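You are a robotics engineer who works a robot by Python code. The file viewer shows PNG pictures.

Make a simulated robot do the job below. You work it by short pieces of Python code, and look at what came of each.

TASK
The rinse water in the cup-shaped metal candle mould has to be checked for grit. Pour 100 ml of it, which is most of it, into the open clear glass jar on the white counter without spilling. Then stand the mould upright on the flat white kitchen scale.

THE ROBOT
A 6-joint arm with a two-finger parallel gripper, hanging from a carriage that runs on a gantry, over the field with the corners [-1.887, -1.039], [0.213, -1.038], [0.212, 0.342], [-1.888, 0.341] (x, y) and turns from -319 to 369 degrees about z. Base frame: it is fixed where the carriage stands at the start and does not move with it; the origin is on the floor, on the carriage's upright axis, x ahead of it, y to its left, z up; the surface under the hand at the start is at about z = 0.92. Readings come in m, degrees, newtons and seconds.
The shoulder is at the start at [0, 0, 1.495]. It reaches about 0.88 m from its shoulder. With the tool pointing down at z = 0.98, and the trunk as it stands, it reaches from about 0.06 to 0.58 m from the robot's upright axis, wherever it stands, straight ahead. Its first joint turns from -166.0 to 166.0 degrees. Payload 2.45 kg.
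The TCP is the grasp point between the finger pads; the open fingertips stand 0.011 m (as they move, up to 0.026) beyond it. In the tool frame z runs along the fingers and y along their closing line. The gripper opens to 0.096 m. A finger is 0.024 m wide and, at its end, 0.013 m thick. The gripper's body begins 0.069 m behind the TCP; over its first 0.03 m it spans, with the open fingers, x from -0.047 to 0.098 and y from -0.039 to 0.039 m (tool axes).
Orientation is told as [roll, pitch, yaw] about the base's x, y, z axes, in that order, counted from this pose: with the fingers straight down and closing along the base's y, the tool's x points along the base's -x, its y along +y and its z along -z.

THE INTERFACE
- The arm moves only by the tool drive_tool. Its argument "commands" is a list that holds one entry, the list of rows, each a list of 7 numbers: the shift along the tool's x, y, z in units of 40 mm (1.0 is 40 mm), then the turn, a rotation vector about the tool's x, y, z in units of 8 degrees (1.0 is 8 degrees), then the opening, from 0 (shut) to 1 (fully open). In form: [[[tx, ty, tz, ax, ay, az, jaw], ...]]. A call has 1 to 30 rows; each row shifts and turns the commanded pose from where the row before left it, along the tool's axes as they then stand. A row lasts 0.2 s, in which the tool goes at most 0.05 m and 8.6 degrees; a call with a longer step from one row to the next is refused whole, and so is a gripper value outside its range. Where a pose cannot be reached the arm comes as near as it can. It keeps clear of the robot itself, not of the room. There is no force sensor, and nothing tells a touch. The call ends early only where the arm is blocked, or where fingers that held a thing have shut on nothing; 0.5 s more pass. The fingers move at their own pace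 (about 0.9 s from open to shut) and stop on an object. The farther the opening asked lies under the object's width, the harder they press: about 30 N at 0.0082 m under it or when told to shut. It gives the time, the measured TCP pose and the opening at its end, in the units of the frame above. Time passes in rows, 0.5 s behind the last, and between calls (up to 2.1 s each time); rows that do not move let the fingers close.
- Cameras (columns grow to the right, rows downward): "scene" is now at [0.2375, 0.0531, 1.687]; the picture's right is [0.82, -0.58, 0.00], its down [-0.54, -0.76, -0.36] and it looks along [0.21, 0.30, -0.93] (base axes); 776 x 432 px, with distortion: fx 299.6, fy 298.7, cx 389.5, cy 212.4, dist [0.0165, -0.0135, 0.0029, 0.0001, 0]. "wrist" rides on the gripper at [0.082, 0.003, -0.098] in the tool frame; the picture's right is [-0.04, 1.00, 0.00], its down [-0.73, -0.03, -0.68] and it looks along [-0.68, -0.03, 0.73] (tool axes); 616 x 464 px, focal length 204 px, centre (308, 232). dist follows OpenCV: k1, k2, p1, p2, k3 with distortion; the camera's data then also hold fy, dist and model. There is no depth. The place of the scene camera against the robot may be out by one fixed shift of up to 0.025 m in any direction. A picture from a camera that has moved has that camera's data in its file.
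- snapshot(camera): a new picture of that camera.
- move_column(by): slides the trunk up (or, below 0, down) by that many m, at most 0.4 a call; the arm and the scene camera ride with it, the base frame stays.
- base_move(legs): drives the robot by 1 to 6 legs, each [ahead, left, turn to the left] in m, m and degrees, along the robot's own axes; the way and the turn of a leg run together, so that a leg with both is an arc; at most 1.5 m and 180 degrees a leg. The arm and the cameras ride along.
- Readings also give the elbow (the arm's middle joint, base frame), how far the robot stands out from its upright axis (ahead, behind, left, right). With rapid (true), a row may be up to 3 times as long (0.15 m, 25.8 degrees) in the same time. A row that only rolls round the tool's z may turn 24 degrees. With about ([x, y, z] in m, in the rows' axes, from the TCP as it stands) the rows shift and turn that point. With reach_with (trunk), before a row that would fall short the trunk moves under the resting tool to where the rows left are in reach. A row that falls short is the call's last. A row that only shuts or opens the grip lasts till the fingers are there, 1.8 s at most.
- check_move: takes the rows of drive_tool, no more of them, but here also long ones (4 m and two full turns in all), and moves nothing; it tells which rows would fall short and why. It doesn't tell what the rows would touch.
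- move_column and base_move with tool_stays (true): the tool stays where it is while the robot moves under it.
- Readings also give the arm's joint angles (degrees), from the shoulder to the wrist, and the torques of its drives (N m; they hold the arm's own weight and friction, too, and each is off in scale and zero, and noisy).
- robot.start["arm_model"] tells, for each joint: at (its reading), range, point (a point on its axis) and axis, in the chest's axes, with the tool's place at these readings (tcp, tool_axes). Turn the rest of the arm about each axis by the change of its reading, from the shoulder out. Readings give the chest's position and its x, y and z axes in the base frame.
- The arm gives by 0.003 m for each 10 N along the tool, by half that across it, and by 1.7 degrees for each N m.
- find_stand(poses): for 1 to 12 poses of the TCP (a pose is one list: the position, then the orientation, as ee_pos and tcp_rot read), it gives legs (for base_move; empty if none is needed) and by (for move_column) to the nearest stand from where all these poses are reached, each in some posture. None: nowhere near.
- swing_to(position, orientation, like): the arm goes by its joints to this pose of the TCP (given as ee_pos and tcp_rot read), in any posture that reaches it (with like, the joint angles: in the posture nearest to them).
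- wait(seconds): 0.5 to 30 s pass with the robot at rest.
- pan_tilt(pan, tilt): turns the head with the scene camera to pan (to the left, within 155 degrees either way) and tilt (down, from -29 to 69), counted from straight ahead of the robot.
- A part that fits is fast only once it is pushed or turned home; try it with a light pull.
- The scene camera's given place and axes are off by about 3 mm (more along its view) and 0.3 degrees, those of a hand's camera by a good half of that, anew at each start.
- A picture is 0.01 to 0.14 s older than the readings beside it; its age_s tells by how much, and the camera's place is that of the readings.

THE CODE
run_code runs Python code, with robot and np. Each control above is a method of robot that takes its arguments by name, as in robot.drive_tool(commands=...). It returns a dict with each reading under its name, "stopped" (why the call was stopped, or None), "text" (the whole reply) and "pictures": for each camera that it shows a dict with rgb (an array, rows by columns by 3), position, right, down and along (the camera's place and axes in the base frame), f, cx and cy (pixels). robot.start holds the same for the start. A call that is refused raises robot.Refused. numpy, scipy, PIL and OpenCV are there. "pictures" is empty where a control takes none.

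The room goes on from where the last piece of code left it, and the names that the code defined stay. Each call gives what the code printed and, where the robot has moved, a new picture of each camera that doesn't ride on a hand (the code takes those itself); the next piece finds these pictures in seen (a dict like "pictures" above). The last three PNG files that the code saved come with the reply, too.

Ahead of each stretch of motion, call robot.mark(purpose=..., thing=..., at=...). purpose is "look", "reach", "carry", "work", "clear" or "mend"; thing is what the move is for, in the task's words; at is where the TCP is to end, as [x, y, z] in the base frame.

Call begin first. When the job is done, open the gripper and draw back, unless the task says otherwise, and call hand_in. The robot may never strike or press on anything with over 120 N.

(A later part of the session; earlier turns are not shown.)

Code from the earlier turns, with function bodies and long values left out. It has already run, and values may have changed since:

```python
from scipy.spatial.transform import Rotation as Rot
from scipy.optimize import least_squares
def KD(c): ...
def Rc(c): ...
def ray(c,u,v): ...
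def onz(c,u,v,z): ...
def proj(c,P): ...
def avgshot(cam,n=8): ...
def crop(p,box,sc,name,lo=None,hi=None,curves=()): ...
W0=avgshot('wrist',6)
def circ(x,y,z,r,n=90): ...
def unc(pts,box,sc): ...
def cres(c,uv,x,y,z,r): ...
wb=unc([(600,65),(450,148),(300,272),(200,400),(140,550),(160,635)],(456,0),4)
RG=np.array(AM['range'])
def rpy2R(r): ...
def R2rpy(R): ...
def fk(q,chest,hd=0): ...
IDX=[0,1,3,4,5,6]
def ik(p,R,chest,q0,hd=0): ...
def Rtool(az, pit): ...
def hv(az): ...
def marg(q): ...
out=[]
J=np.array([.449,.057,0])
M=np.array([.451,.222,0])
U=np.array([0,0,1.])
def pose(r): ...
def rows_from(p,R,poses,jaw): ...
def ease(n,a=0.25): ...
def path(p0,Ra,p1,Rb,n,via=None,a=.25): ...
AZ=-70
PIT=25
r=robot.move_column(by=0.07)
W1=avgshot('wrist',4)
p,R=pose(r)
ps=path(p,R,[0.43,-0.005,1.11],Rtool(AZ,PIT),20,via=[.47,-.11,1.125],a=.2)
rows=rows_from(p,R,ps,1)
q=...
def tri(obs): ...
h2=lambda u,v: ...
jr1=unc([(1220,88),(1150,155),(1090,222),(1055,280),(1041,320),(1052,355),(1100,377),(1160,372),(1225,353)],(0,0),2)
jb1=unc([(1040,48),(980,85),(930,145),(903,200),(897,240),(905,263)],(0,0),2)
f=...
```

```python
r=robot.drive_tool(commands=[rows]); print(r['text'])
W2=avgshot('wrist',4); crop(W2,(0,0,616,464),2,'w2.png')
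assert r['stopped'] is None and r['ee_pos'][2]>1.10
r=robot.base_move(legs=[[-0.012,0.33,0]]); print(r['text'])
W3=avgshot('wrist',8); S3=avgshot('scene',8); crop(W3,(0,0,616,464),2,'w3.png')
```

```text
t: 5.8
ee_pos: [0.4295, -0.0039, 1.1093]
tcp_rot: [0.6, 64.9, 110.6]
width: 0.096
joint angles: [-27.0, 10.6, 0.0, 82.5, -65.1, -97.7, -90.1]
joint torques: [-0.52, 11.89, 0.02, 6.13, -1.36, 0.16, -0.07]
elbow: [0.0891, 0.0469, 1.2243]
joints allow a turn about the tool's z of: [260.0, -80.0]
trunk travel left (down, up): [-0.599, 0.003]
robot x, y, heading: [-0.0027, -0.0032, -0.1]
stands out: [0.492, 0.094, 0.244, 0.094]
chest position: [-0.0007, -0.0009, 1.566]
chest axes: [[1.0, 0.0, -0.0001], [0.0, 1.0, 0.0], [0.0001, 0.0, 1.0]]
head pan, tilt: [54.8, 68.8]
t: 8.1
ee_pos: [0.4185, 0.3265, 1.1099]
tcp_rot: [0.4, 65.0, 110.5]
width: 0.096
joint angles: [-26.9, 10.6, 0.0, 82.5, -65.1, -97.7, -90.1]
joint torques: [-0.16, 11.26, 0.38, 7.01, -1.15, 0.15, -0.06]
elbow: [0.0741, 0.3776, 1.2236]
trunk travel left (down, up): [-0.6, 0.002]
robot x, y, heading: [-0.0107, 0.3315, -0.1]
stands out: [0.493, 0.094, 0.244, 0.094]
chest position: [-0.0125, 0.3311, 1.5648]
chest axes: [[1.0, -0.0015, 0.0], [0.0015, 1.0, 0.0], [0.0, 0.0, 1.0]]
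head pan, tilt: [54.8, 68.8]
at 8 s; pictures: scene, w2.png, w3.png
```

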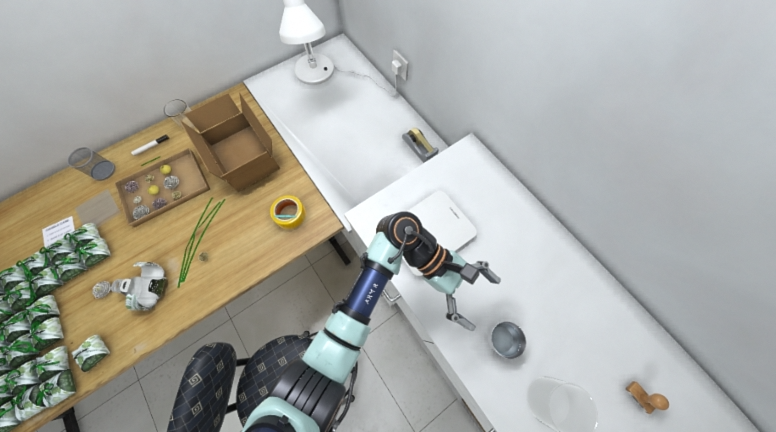

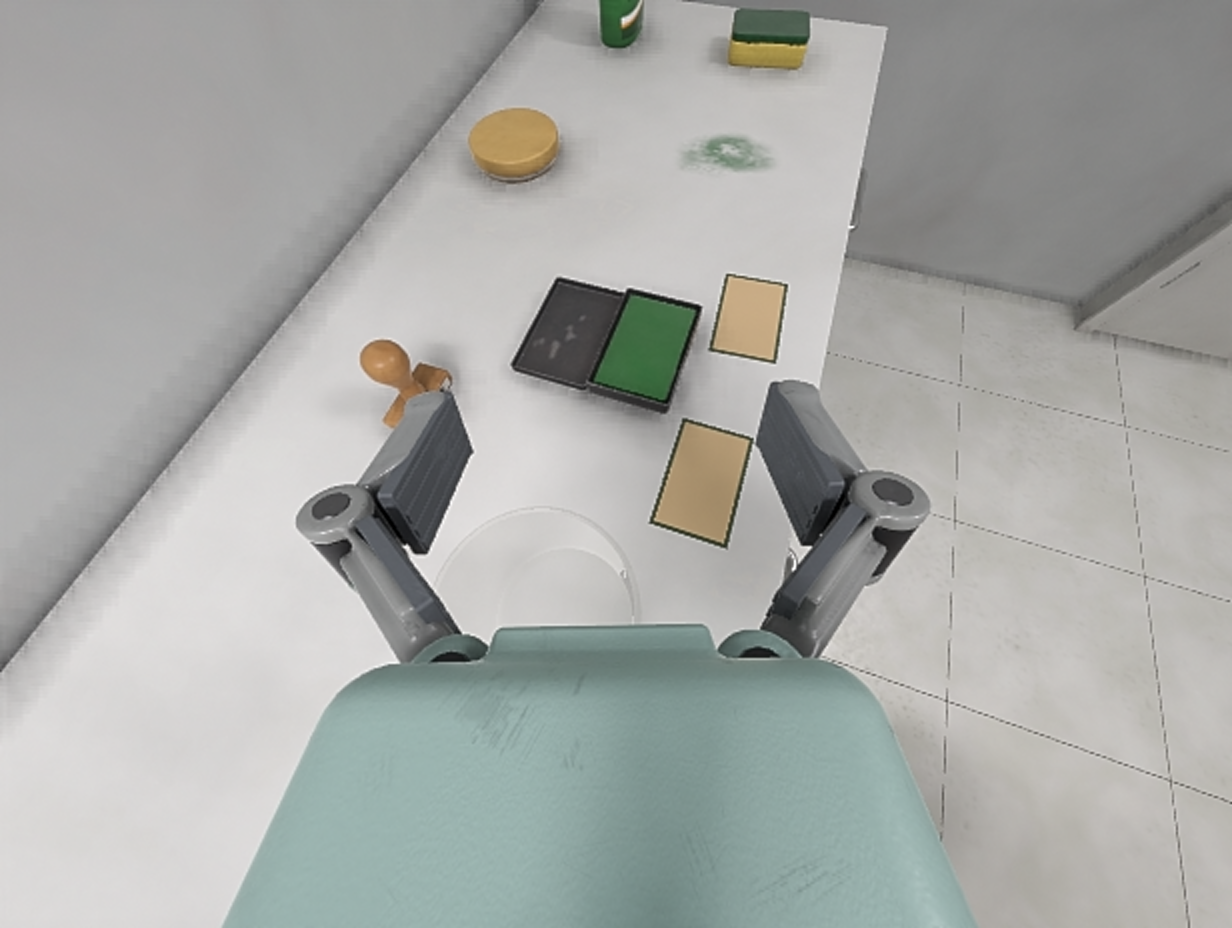

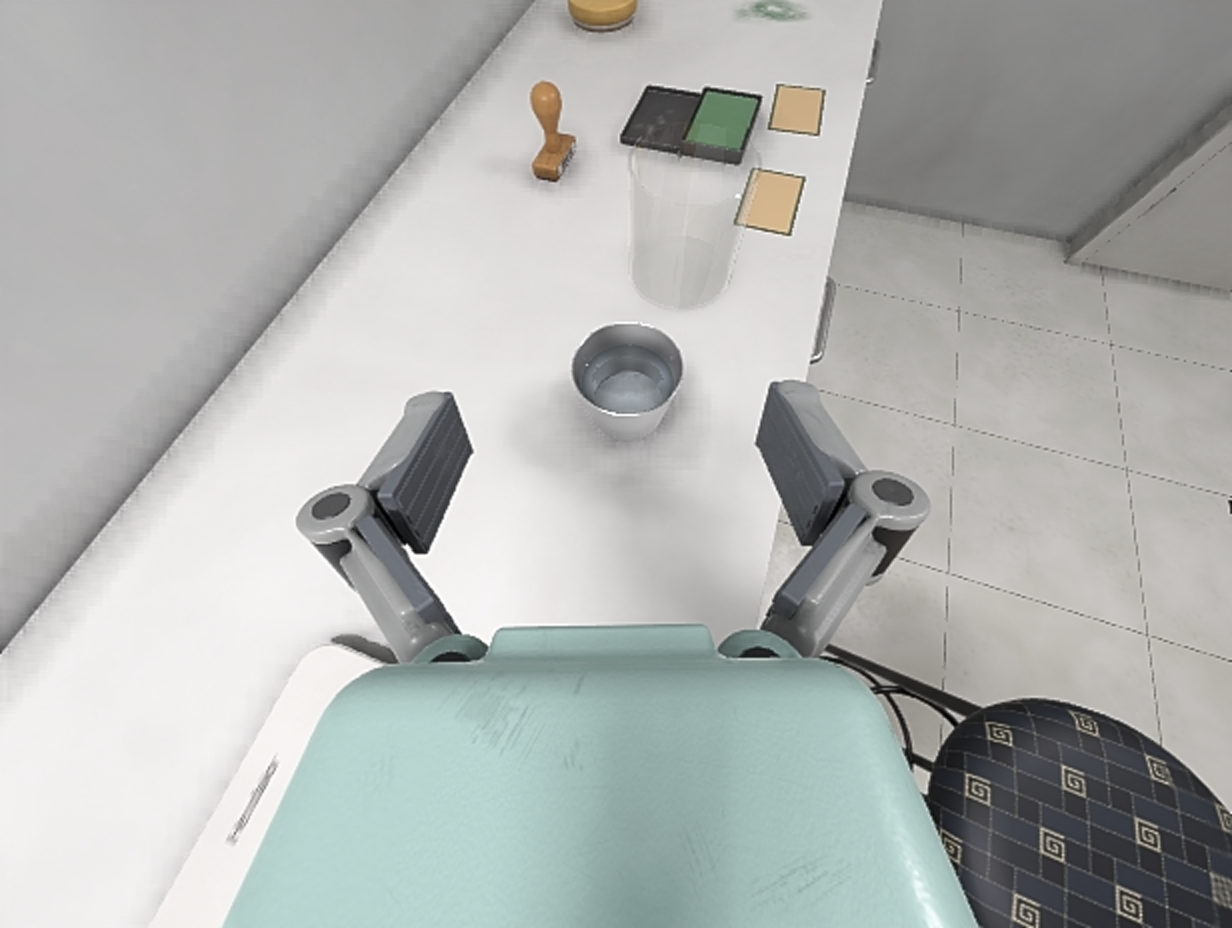

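```python
crop(W3,(275,152,355,232),13,'a.png')
crop(W3,(300,55,410,165),10,'b.png',120,230)
crop(W2,(205,200,395,320),6,'c.png',150,230)
for a,b in [((650,522),(735,223)),((727,547),(794,236)),((754,437),(806,177)),((709,351),(768,130)),((776,363),(821,136)),((788,284),(826,89)),((727,274),(777,84))]:
    print(tri([(W2,h2(*a)),(W3,h2(*b))]))
print(tri([(W0,h2(956,97)),(W1,h2(862,96)),(W2,h2(650,522)),(W3,h2(735,223))]))
```

```text
[ 0.4187 -0.0292  0.9263]
[ 0.3588 -0.03    0.9242]
[ 0.3604 -0.1236  0.9246]
[ 0.4159 -0.1945  0.925 ]
[ 0.3563 -0.2007  0.9242]
[ 0.3638 -0.2908  0.9269]
[ 0.4223 -0.2858  0.9271]
[ 0.4167 -0.0313  0.9235]
at 8 s; pictures: a.png, b.png, c.png
```

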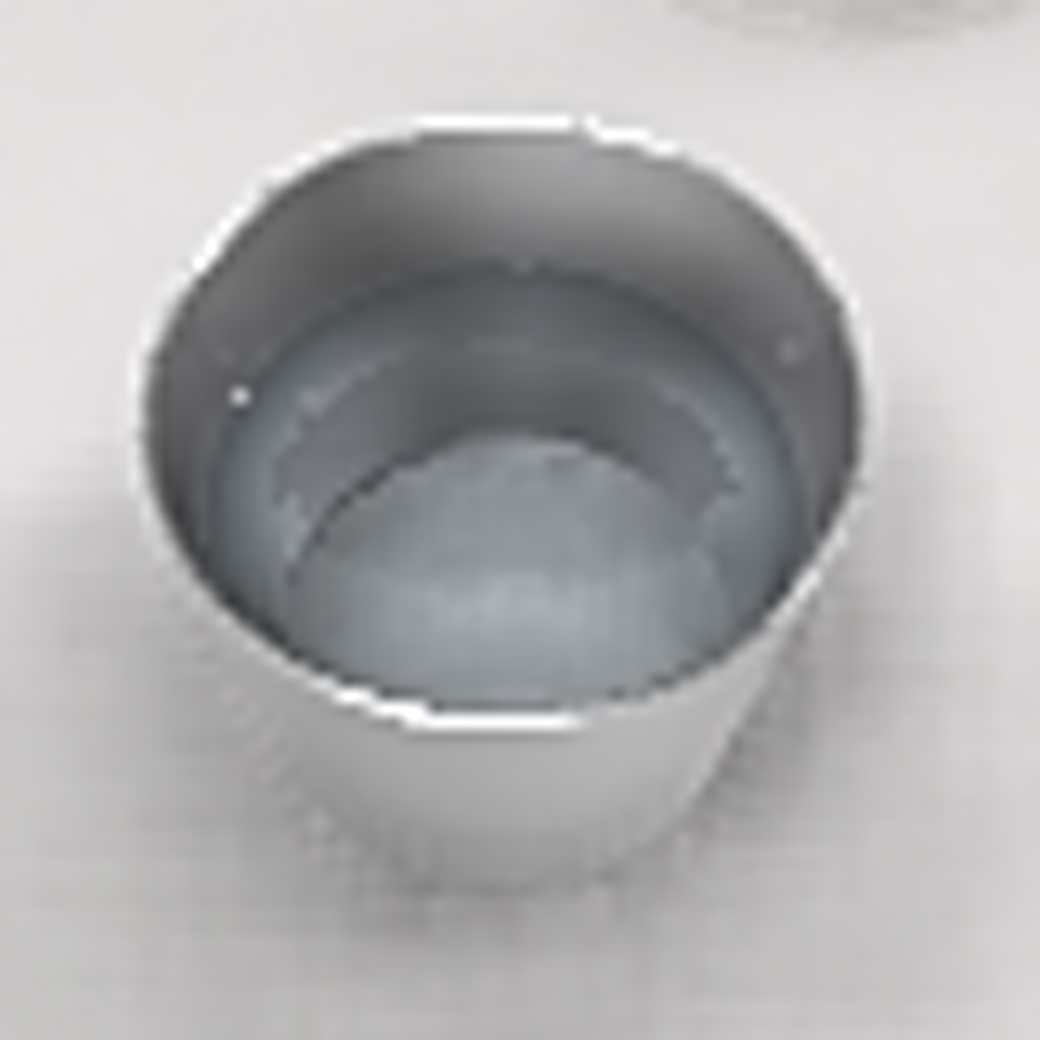

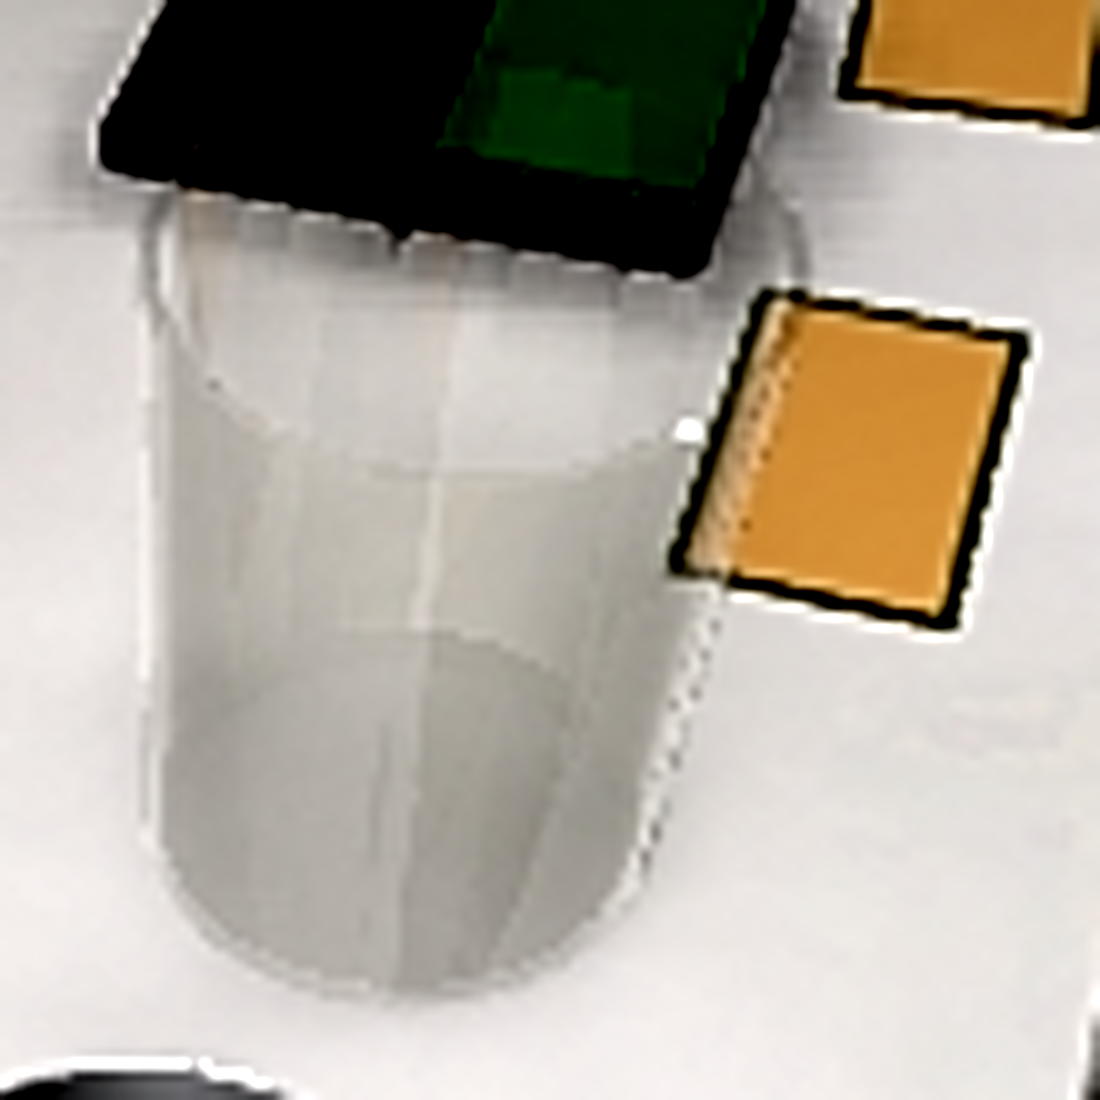

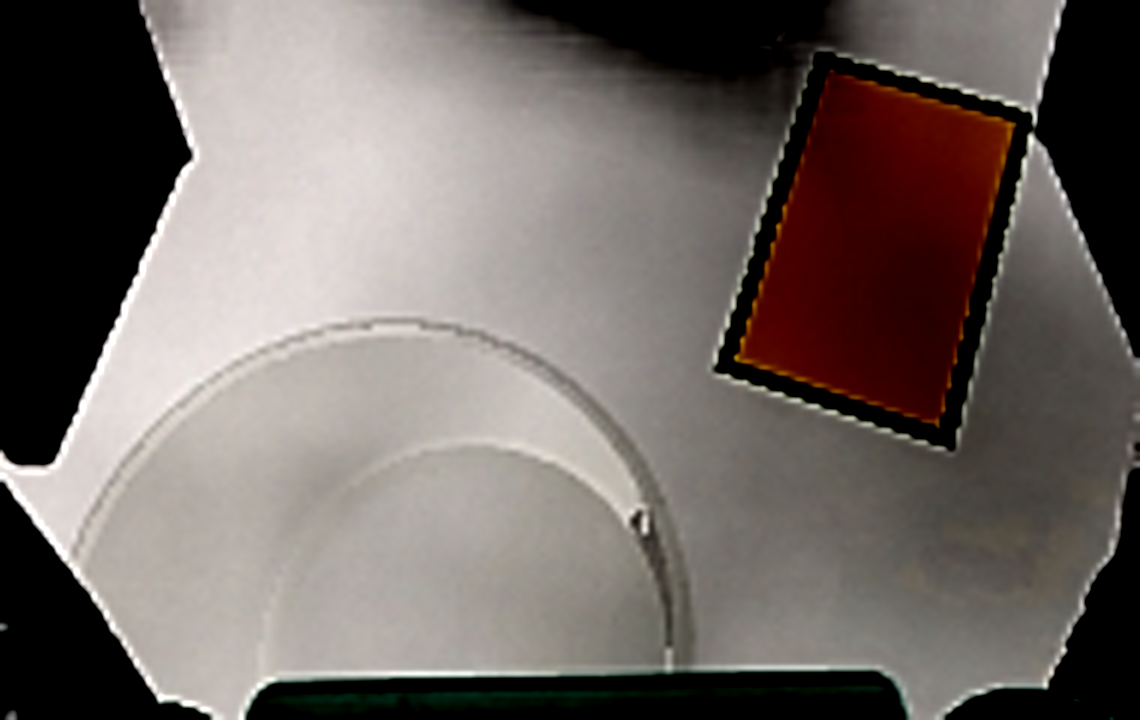

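```python
ZT=.923
jr2=unc([(75,550),(150,435),(260,350),(390,320),(520,350),(620,440),(680,560),(693,650)],(205,200),6)
jr3=unc([(150,220),(148,290),(803,280),(785,200)],(300,55),10)
jr3i=unc([(230,400),(330,452),(480,475),(600,462),(660,440)],(300,55),10)
jb3=unc([(155,840),(210,935),(310,985),(410,998),(520,975),(610,910)],(300,55),10)
jb2=unc([(265,650),(290,550),(370,470),(480,443),(590,485),(650,560),(668,640)],(205,200),6)
f=least_squares(lambda p:np.r_[cres(W1,jr1,p[0],p[1],p[2],p[3]),cres(W2,jr2,p[0],p[1],p[2],p[3]),cres(W3,jr3,p[0],p[1],p[2],p[3]),cres(W3,jr3i,p[0],p[1],p[2],p[3]-.002),cres(W1,jb1,p[0],p[1],ZT,p[4]),cres(W0,wb,p[0],p[1],ZT,p[4]),cres(W3,jb3,p[0],p[1],ZT,p[4])],[.44,.05,1.0,.05,.05]);print(f.x,np.std(f.fun))
f=least_squares(lambda p:np.r_[cres(W3,jr3,p[0],p[1],p[2],p[3]),cres(W3,jr3i,p[0],p[1],p[2],p[3]-.002),cres(W3,jb3,p[0],p[1],ZT,p[4])],[.44,.05,1.0,.05,.05]);print(f.x,np.std(f.fun))
mr3=unc([(500,133),(340,155),(220,255),(148,400),(185,560),(310,675),(480,715),(660,690),(800,580),(862,420),(810,260),(680,165)],(275,152),13)
mb3=unc([(340,840),(420,880),(510,890),(600,865),(670,805)],(275,152),13)
mi3=unc([(290,580),(335,505),(420,455),(520,435),(620,455),(690,510)],(275,152),13)
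mw3=unc([(210,500),(255,385),(370,295),(520,262),(680,305),(780,410),(808,500)],(275,152),13)
for z in (.975,.98,.985,.99,.995):
    f=least_squares(lambda p:cres(W3,mr3,p[0],p[1],z,p[2]),[.44,.22,.04]);x,y,rr=f.x
    g=lambda uv:least_squares(lambda p:cres(W3,uv,x,y,p[0],p[1]),[.93,.03]).x
    print(z,f.x,g(mb3),g(mi3),g(mw3))
```

```text
[0.4533 0.0507 1.0259 0.0488 0.0481] 0.0023024703677601054
[0.4558 0.0485 1.025  0.0499 0.0484] 0.0003115359090654987
0.975 [0.4571 0.2068 0.0403] [0.9082 0.0288] [0.9283 0.0294] [0.9552 0.0361]
0.98 [0.4559 0.2102 0.0395] [0.9146 0.0283] [0.9342 0.0288] [0.9606 0.0354]
0.985 [0.4547 0.2136 0.0387] [0.9209 0.0277] [0.9401 0.0282] [0.966  0.0346]
0.99 [0.4536 0.217  0.0379] [0.9272 0.0271] [0.9461 0.0276] [0.9714 0.0339]
0.995 [0.4524 0.2204 0.0371] [0.9335 0.0265] [0.952 0.027] [0.9768 0.0332]
at 8 s; pictures: none, as the robot has not moved
```

```python
M=np.array([.4543,.215,0]); H=hv(AZ); RG0=Rtool(AZ,PIT)
robot.mark(purpose='reach',thing='candle mould',at=[0.454,0.215,0.958])
p,R=pose(r); tgt=M-.07*H+U*.975
ps=path(p,R,tgt,RG0,8,via=M-.11*H+U*1.01)
r=robot.drive_tool(commands=[rows_from(p,R,ps,1)]); print(tgt,r['text'])
W4=avgshot('wrist',8); S4=avgshot('scene',4); crop(W4,(0,0,616,464),2,'w.png'); crop(W4,(240,100,390,270),7,'a.png')
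```

```text
[0.4304 0.2808 0.975 ] t: 10.0
ee_pos: [0.4315, 0.2821, 0.9769]
tcp_rot: [0.5, 65.0, 110.3]
width: 0.096
joint angles: [-20.3, 18.4, 0.0, 44.3, -67.4, -79.1, -65.0]
joint torques: [0.03, 12.47, -0.09, 5.57, -1.02, -0.42, -0.09]
elbow: [0.1252, 0.3831, 1.2391]
joints allow a turn about the tool's z of: [230.0, -100.0]
trunk travel left (down, up): [-0.6, 0.002]
robot x, y, heading: [-0.0107, 0.3319, -0.1]
stands out: [0.505, 0.094, 0.196, 0.094]
chest position: [-0.0125, 0.3315, 1.5648]
chest axes: [[1.0, -0.0015, 0.0001], [0.0015, 1.0, 0.0], [-0.0001, 0.0, 1.0]]
head pan, tilt: [54.8, 68.8]
at 10 s; pictures: scene, w.png, a.png
```

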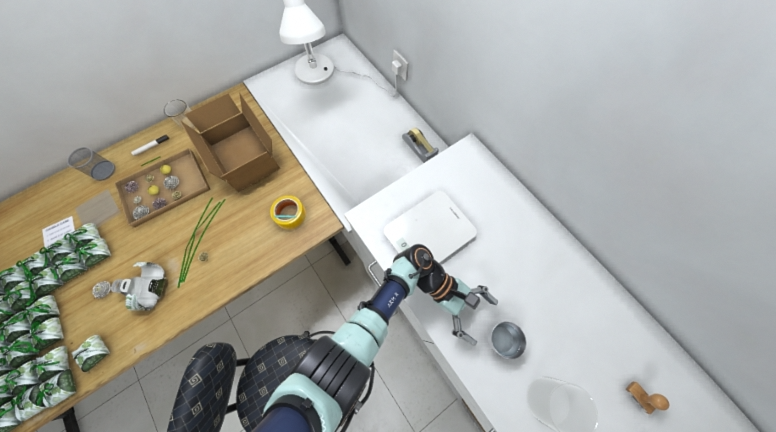

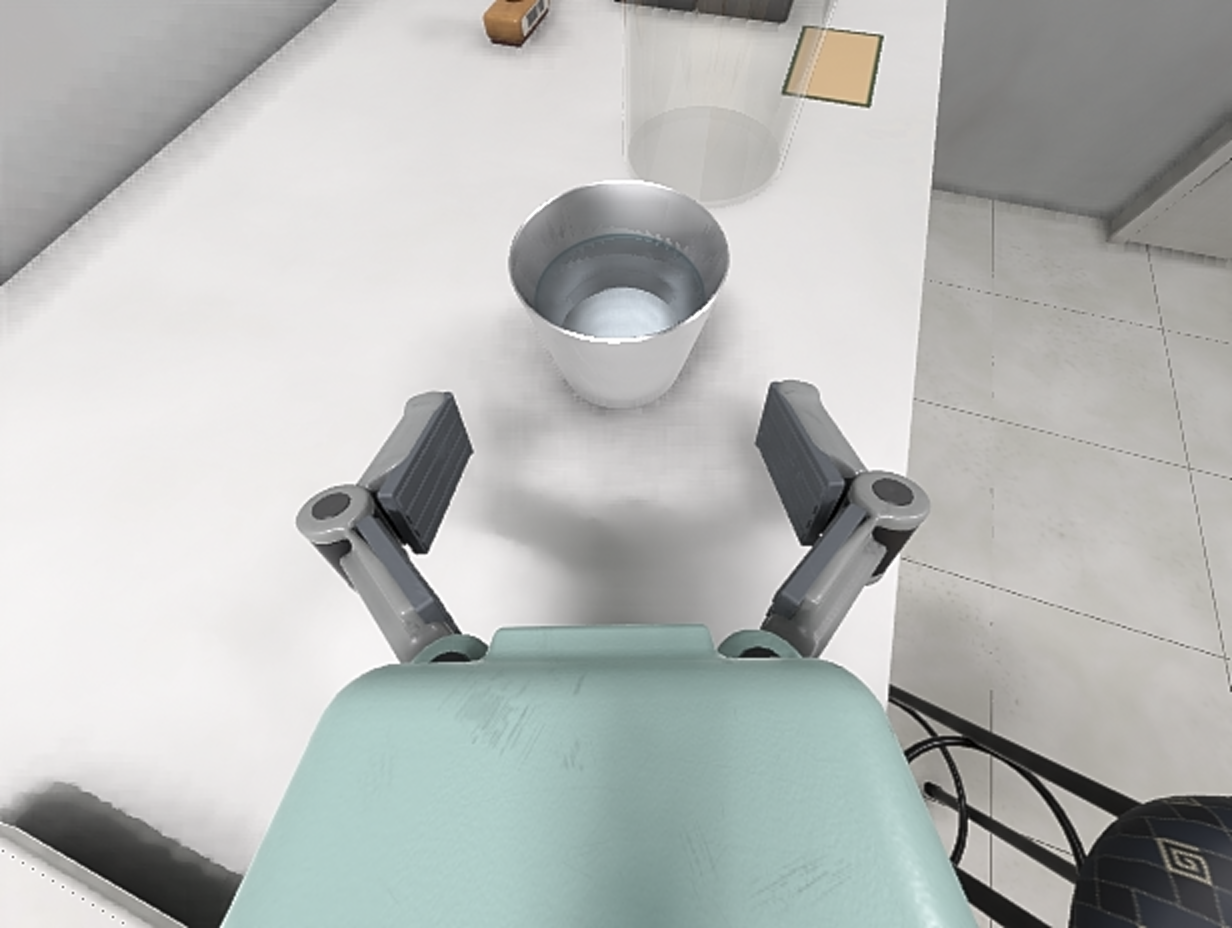

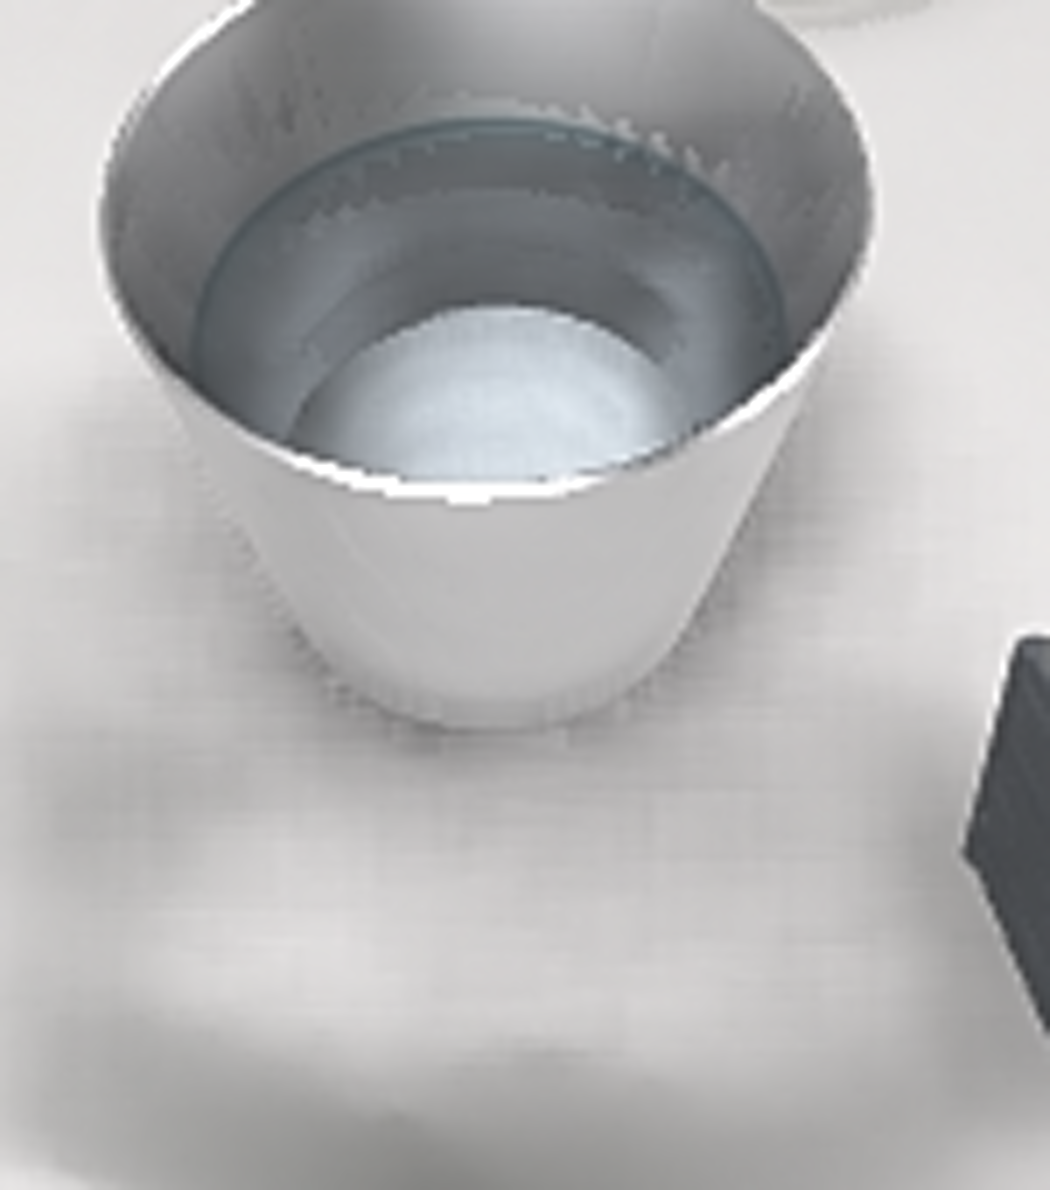

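```python
from scipy.ndimage import map_coordinates
def gray(c): return np.asarray(c['rgb'],float).mean(2)
mr4=np.r_[unc([(250,5),(150,105),(103,220),(140,345),(250,438),(370,478),(480,487),(620,472),(740,415),(830,325),(875,210),(840,90),(765,5)],(240,100),7),unc([(620,183)],(0,0),2)]
mb4=unc([(335,680),(410,720),(490,731),(570,722),(635,685)],(240,100),7)
mi4=unc([(292,425),(335,365),(410,322),(500,305),(590,320),(665,368)],(240,100),7)
mw4=unc([(191,350),(205,280),(255,205),(350,145),(490,116),(610,132),(700,180),(765,255),(792,335)],(240,100),7)
f=least_squares(lambda p:np.r_[cres(W3,mr3,*p),cres(W4,mr4,*p)],[.45,.21,.98,.04]);print(f.x,np.std(f.fun))
for z in (.98,.985,.99,.995):
    f=least_squares(lambda p:cres(W4,mr4,p[0],p[1],z,p[2]),[.44,.22,.04]);x,y,rr=f.x
    g=lambda uv:least_squares(lambda p:cres(W4,uv,x,y,p[0],p[1]),[.93,.03]).x
    print(z,f.x,np.std(f.fun).round(5),g(mb4),g(mi4),g(mw4))
print(tri([(W3,h2(794,236)),(W4,h2(871,107))]),tri([(W3,h2(735,223)),(W4,h2(782,94))]),onz(W4,*h2(871,107),ZT),onz(W3,*h2(794,236),ZT),onz(W2,*h2(727,547),ZT))
crop(W4,(245,80,375,215),8,'a.png',150,230)
crop(S4,(482,315,536,369),18,'b.png')
```

```text
[0.4553 0.2119 0.9824 0.0392] 0.0005561866696420382
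0.98 [0.4562 0.2094 0.0402] 0.00058 [0.9222 0.0328] [0.9352 0.0294] [0.9603 0.0355]
0.985 [0.4542 0.2149 0.0384] 0.00055 [0.9299 0.0313] [0.9422 0.0281] [0.9662 0.0339]
0.99 [0.4521 0.2204 0.0365] 0.00053 [0.9375 0.0298] [0.9492 0.0268] [0.9721 0.0323]
0.995 [0.4501 0.226  0.0347] 0.0005 [0.9451 0.0284] [0.9563 0.0254] [1.0902 0.1125]
[ 0.3576 -0.0405  0.9173] [ 0.4195 -0.0426  0.9165] [ 0.3611 -0.0291  0.923 ] [ 0.3566 -0.0321  0.923 ] [ 0.3608 -0.0302  0.923 ]
at 10 s; pictures: a.png, b.png
```

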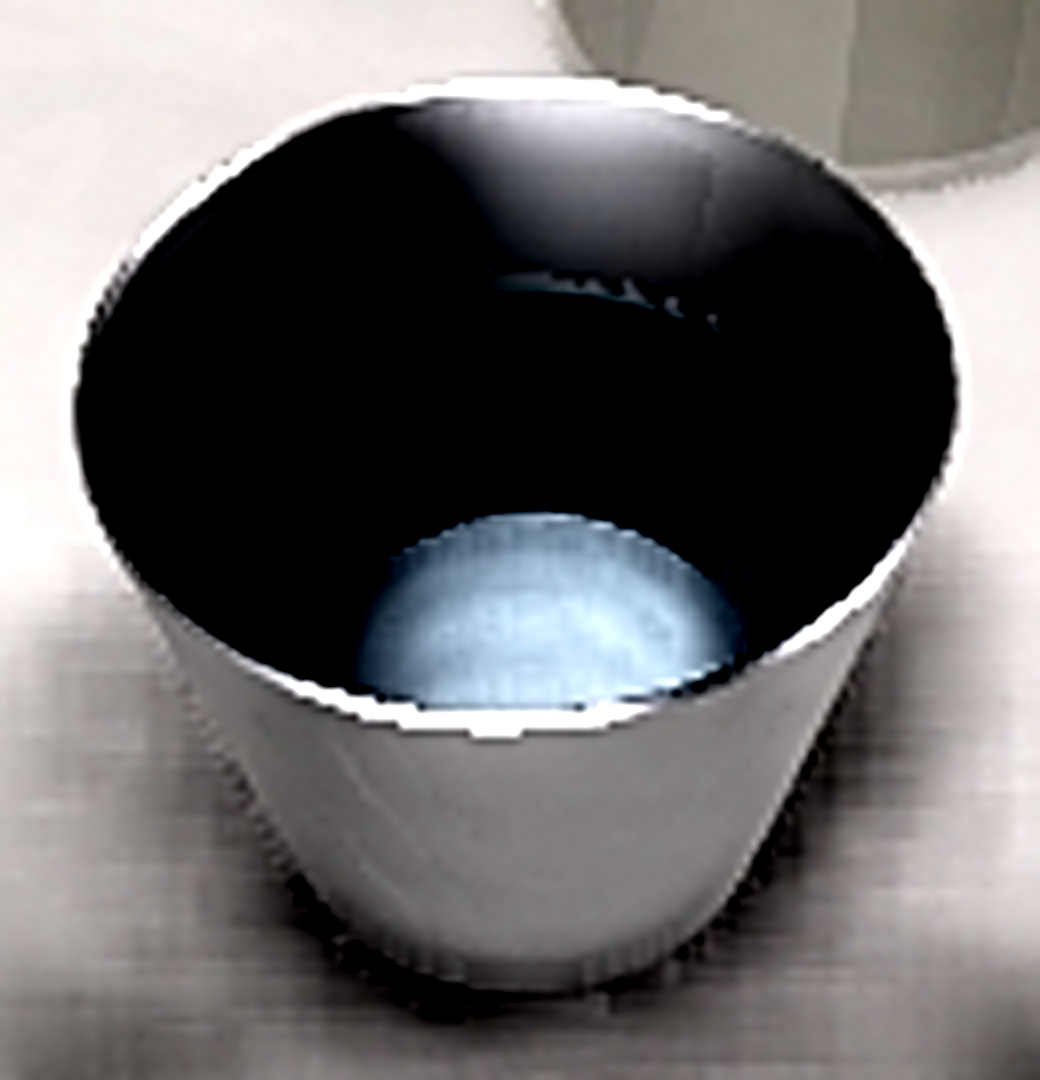

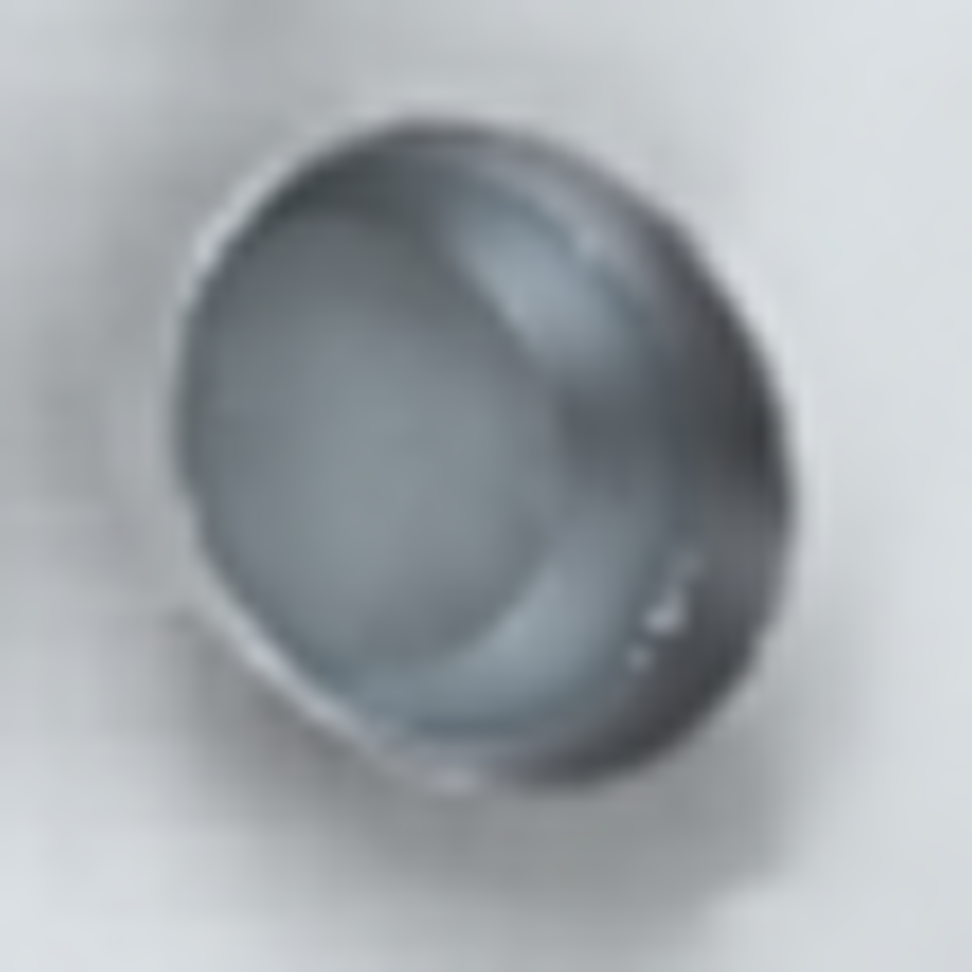

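```python
M=np.array([.4553,.212,0])
p,R=pose(r); tgt=M+U*.955
robot.mark(purpose='reach',thing='candle mould',at=tgt.tolist())
ps=path(p,R,tgt,RG0,6)
r=robot.drive_tool(commands=[rows_from(p,R,ps,1)]); print(tgt,r['text'])
r5=r;W5=avgshot('wrist',10); S5=avgshot('scene',4); crop(W5,(0,0,616,464),2,'w.png'); crop(W5,(205,110,415,310),5,'a.png')
```

```text
[0.4553 0.212  0.955 ] t: 11.7
ee_pos: [0.4542, 0.212, 0.9526]
tcp_rot: [-0.3, 64.7, 109.5]
width: 0.096
joint angles: [-9.8, 25.2, 0.0, 27.5, -74.8, -67.3, -58.0]
joint torques: [-0.5, 14.31, 0.4, 5.26, -0.95, -0.58, -0.03]
elbow: [0.169, 0.3629, 1.2614]
joints allow a turn about the tool's z of: [230.0, -110.0]
trunk travel left (down, up): [-0.6, 0.002]
robot x, y, heading: [-0.0107, 0.3319, -0.1]
stands out: [0.528, 0.094, 0.125, 0.154]
chest position: [-0.0126, 0.3316, 1.5648]
chest axes: [[1.0, -0.0015, -0.0001], [0.0015, 1.0, 0.0], [0.0001, 0.0, 1.0]]
head pan, tilt: [54.8, 68.8]
at 12 s; pictures: scene, w.png, a.png
```

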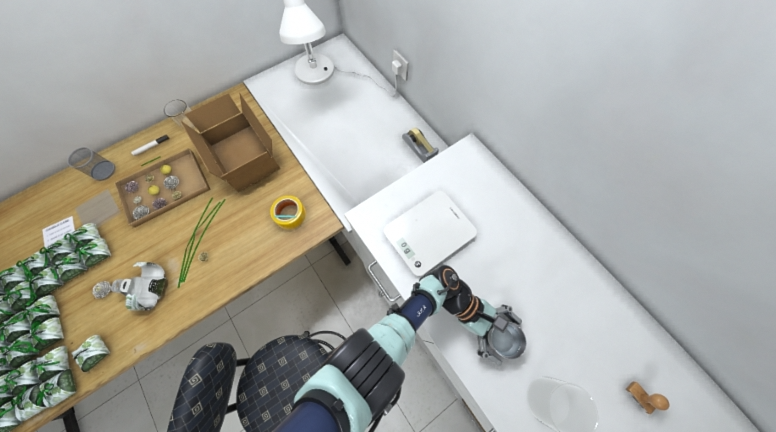

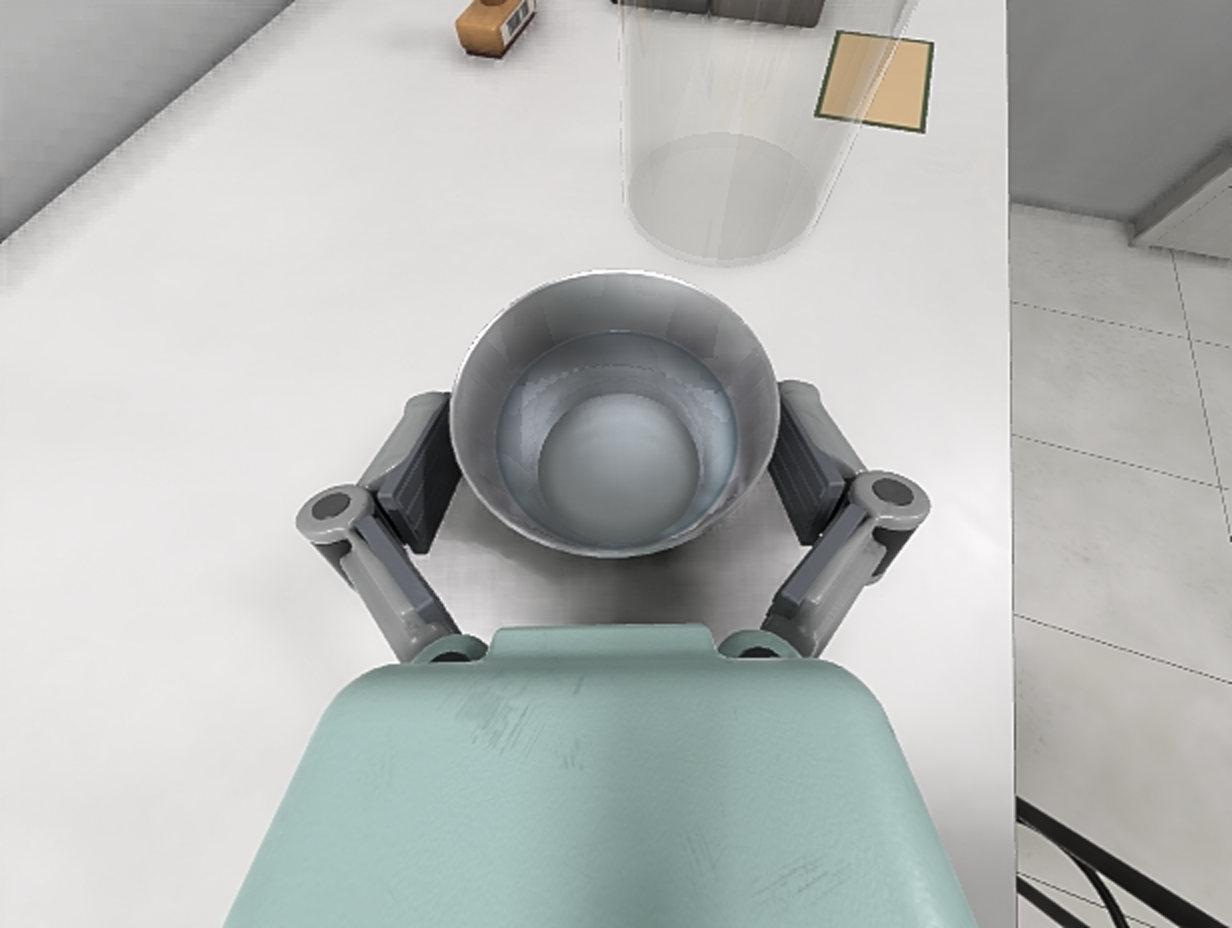

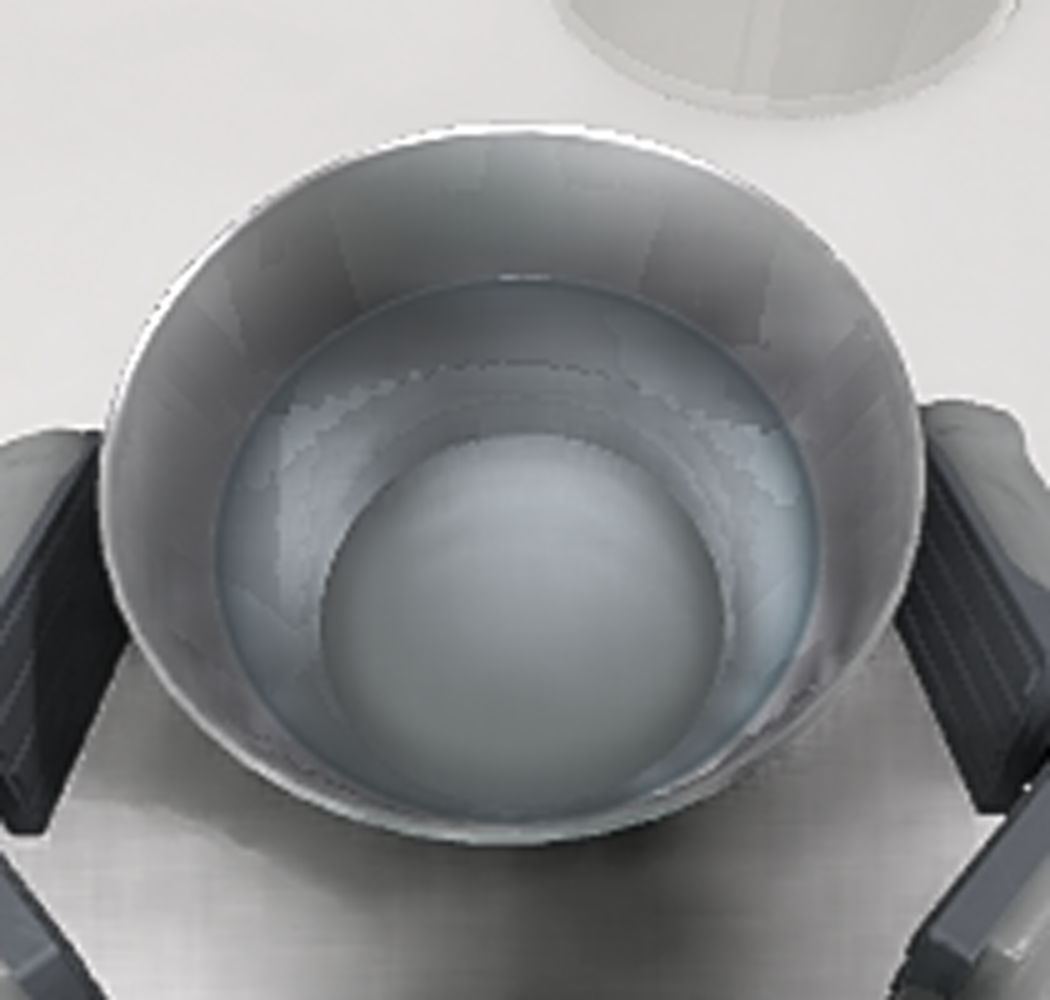

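```python
B5=(205,110)
mr5i=unc([(520,135),(380,156),(260,218),(165,318),(112,450),(125,600),(200,718),(330,800),(500,828),(660,803),(800,715),(885,605),(918,480),(890,335),(800,222),(660,152)],B5,5)
mr5o=unc([(520,122),(375,145),(250,208),(153,312),(100,450),(113,608),(190,730),(325,815),(500,848),(665,822),(808,728),(895,612),(927,480)],B5,5)
mw5=unc([(520,279),(400,298),(300,365),(240,445),(216,550),(240,665),(310,760),(400,810),(720,752),(790,660),(820,545),(795,435),(730,352),(630,296)],B5,5)
mi5=unc([(525,433),(440,451),(370,505),(330,570),(321,630),(340,710),(390,780),(650,775),(705,700),(724,620),(700,530),(660,480),(600,446)],B5,5)
f=least_squares(lambda p:np.r_[cres(W3,mr3,*p),cres(W4,mr4,*p),cres(W5,mr5i,*p)],[.45,.21,.98,.04]);print(f.x,np.std(f.fun))
f=least_squares(lambda p:np.r_[cres(W4,mr4,*p),cres(W5,mr5i,*p)],[.45,.21,.98,.04]);print(f.x,np.std(f.fun))
def refr(c,uv,zw,z,n=1.33):
    o=[]
    for u,v in uv:
        d=ray(c,u,v);P=onz(c,u,v,zw);t=d[:2]/n;dz=np.sqrt(1-t@t);o.append(P[:2]+t*(zw-z)/dz)
    return np.array(o)
for z in (.98,.9825,.985):
    f=least_squares(lambda p:cres(W5,mr5i,p[0],p[1],z,p[2]),[.44,.22,.04]);x,y,rr=f.x
    print(z,f.x,f.fun.round(4))
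    fo=least_squares(lambda p:cres(W5,mr5o,p[0],p[1],z,p[2]),[.44,.22,.04]);print(' outer',fo.x,np.std(fo.fun))
    g=lambda uv:least_squares(lambda p:cres(W5,uv,x,y,p[0],p[1]),[.95,.03])
    gw=g(mw5);print(' water',gw.x,np.std(gw.fun),'floor app',g(mi5).x,np.std(g(mi5).fun))
    fr=least_squares(lambda p:np.linalg.norm(refr(W5,mi5,gw.x[0],p[0])-[x,y],axis=1)-p[1],[.93,.03]);print(' floor refr',fr.x,np.std(fr.fun))
print(W5['position'])
```

```text
[0.4548 0.2131 0.9833 0.0388] 0.0006543158575045259
[0.4543 0.2141 0.9842 0.0384] 0.000531949615591507
0.98 [0.4553 0.2117 0.0401] [-0.0006 -0.0002 -0.0003 -0.0002  0.0002  0.0005  0.0005  0.0001 -0.0005 -0.0003 -0.0005 -0.0002  0.0001  0.0006  0.0007  0.    ]
 outer [0.4557 0.2119 0.0414] 0.00018879019569733782
 water [0.9601 0.0358] 0.00034065566649119945 floor app [0.932  0.0294] 0.0005207351321471133
 floor refr [0.92   0.0294] 0.0004703924561028184
0.9825 [0.4546 0.2132 0.0389] [-0.0005 -0.0002 -0.0003 -0.0002  0.0002  0.0005  0.0005  0.0001 -0.0004 -0.0002 -0.0005 -0.0002  0.0001  0.0006  0.0007  0.    ]
 outer [0.455  0.2133 0.0402] 0.00018342683786502035
 water [0.9632 0.0348] 0.000330977944903995 floor app [0.9358 0.0286] 0.0005059415172872472
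 floor refr [0.9242 0.0286] 0.0004570290294953754
0.985 [0.454  0.2146 0.0378] [-0.0005 -0.0002 -0.0003 -0.0002  0.0002  0.0005  0.0005  0.0001 -0.0004 -0.0002 -0.0005 -0.0002  0.0001  0.0006  0.0006  0.    ]
 outer [0.4544 0.2148 0.039 ] 0.00017806348003271608
 water [0.9663 0.0338] 0.00032130022388815243 floor app [0.9397 0.0277] 0.0004911479029084245
 floor refr [0.9284 0.0277] 0.00044366560299654765
[0.4334 0.2626 1.068 ]
at 12 s; pictures: none, as the robot has not moved
```

```python
JAW=0.6
r=robot.drive_tool(commands=[[[0,0,0,0,0,0,.82],[0,0,0,0,0,0,.72],[0,0,0,0,0,0,JAW]]]); print(r['text'])
r6=r;W6=avgshot('wrist',10); crop(W6,(0,0,616,464),2,'w.png'); crop(W6,(205,110,415,310),5,'a.png')
```

```text
t: 13.0
ee_pos: [0.4543, 0.2122, 0.9527]
tcp_rot: [-0.3, 64.6, 109.7]
width: 0.0716
joint angles: [-9.8, 25.2, 0.0, 27.6, -74.7, -67.3, -58.0]
joint torques: [-0.23, 14.57, 0.31, 4.92, -0.77, -0.42, -0.02]
elbow: [0.169, 0.3629, 1.2614]
joints allow a turn about the tool's z of: [230.0, -110.0]
trunk travel left (down, up): [-0.6, 0.002]
robot x, y, heading: [-0.0107, 0.3319, -0.1]
stands out: [0.519, 0.094, 0.125, 0.158]
chest position: [-0.0125, 0.3316, 1.5648]
chest axes: [[1.0, -0.0015, 0.0], [0.0015, 1.0, 0.0], [0.0, 0.0, 1.0]]
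head pan, tilt: [54.8, 68.8]
at 13 s; pictures: scene, w.png, a.png
```

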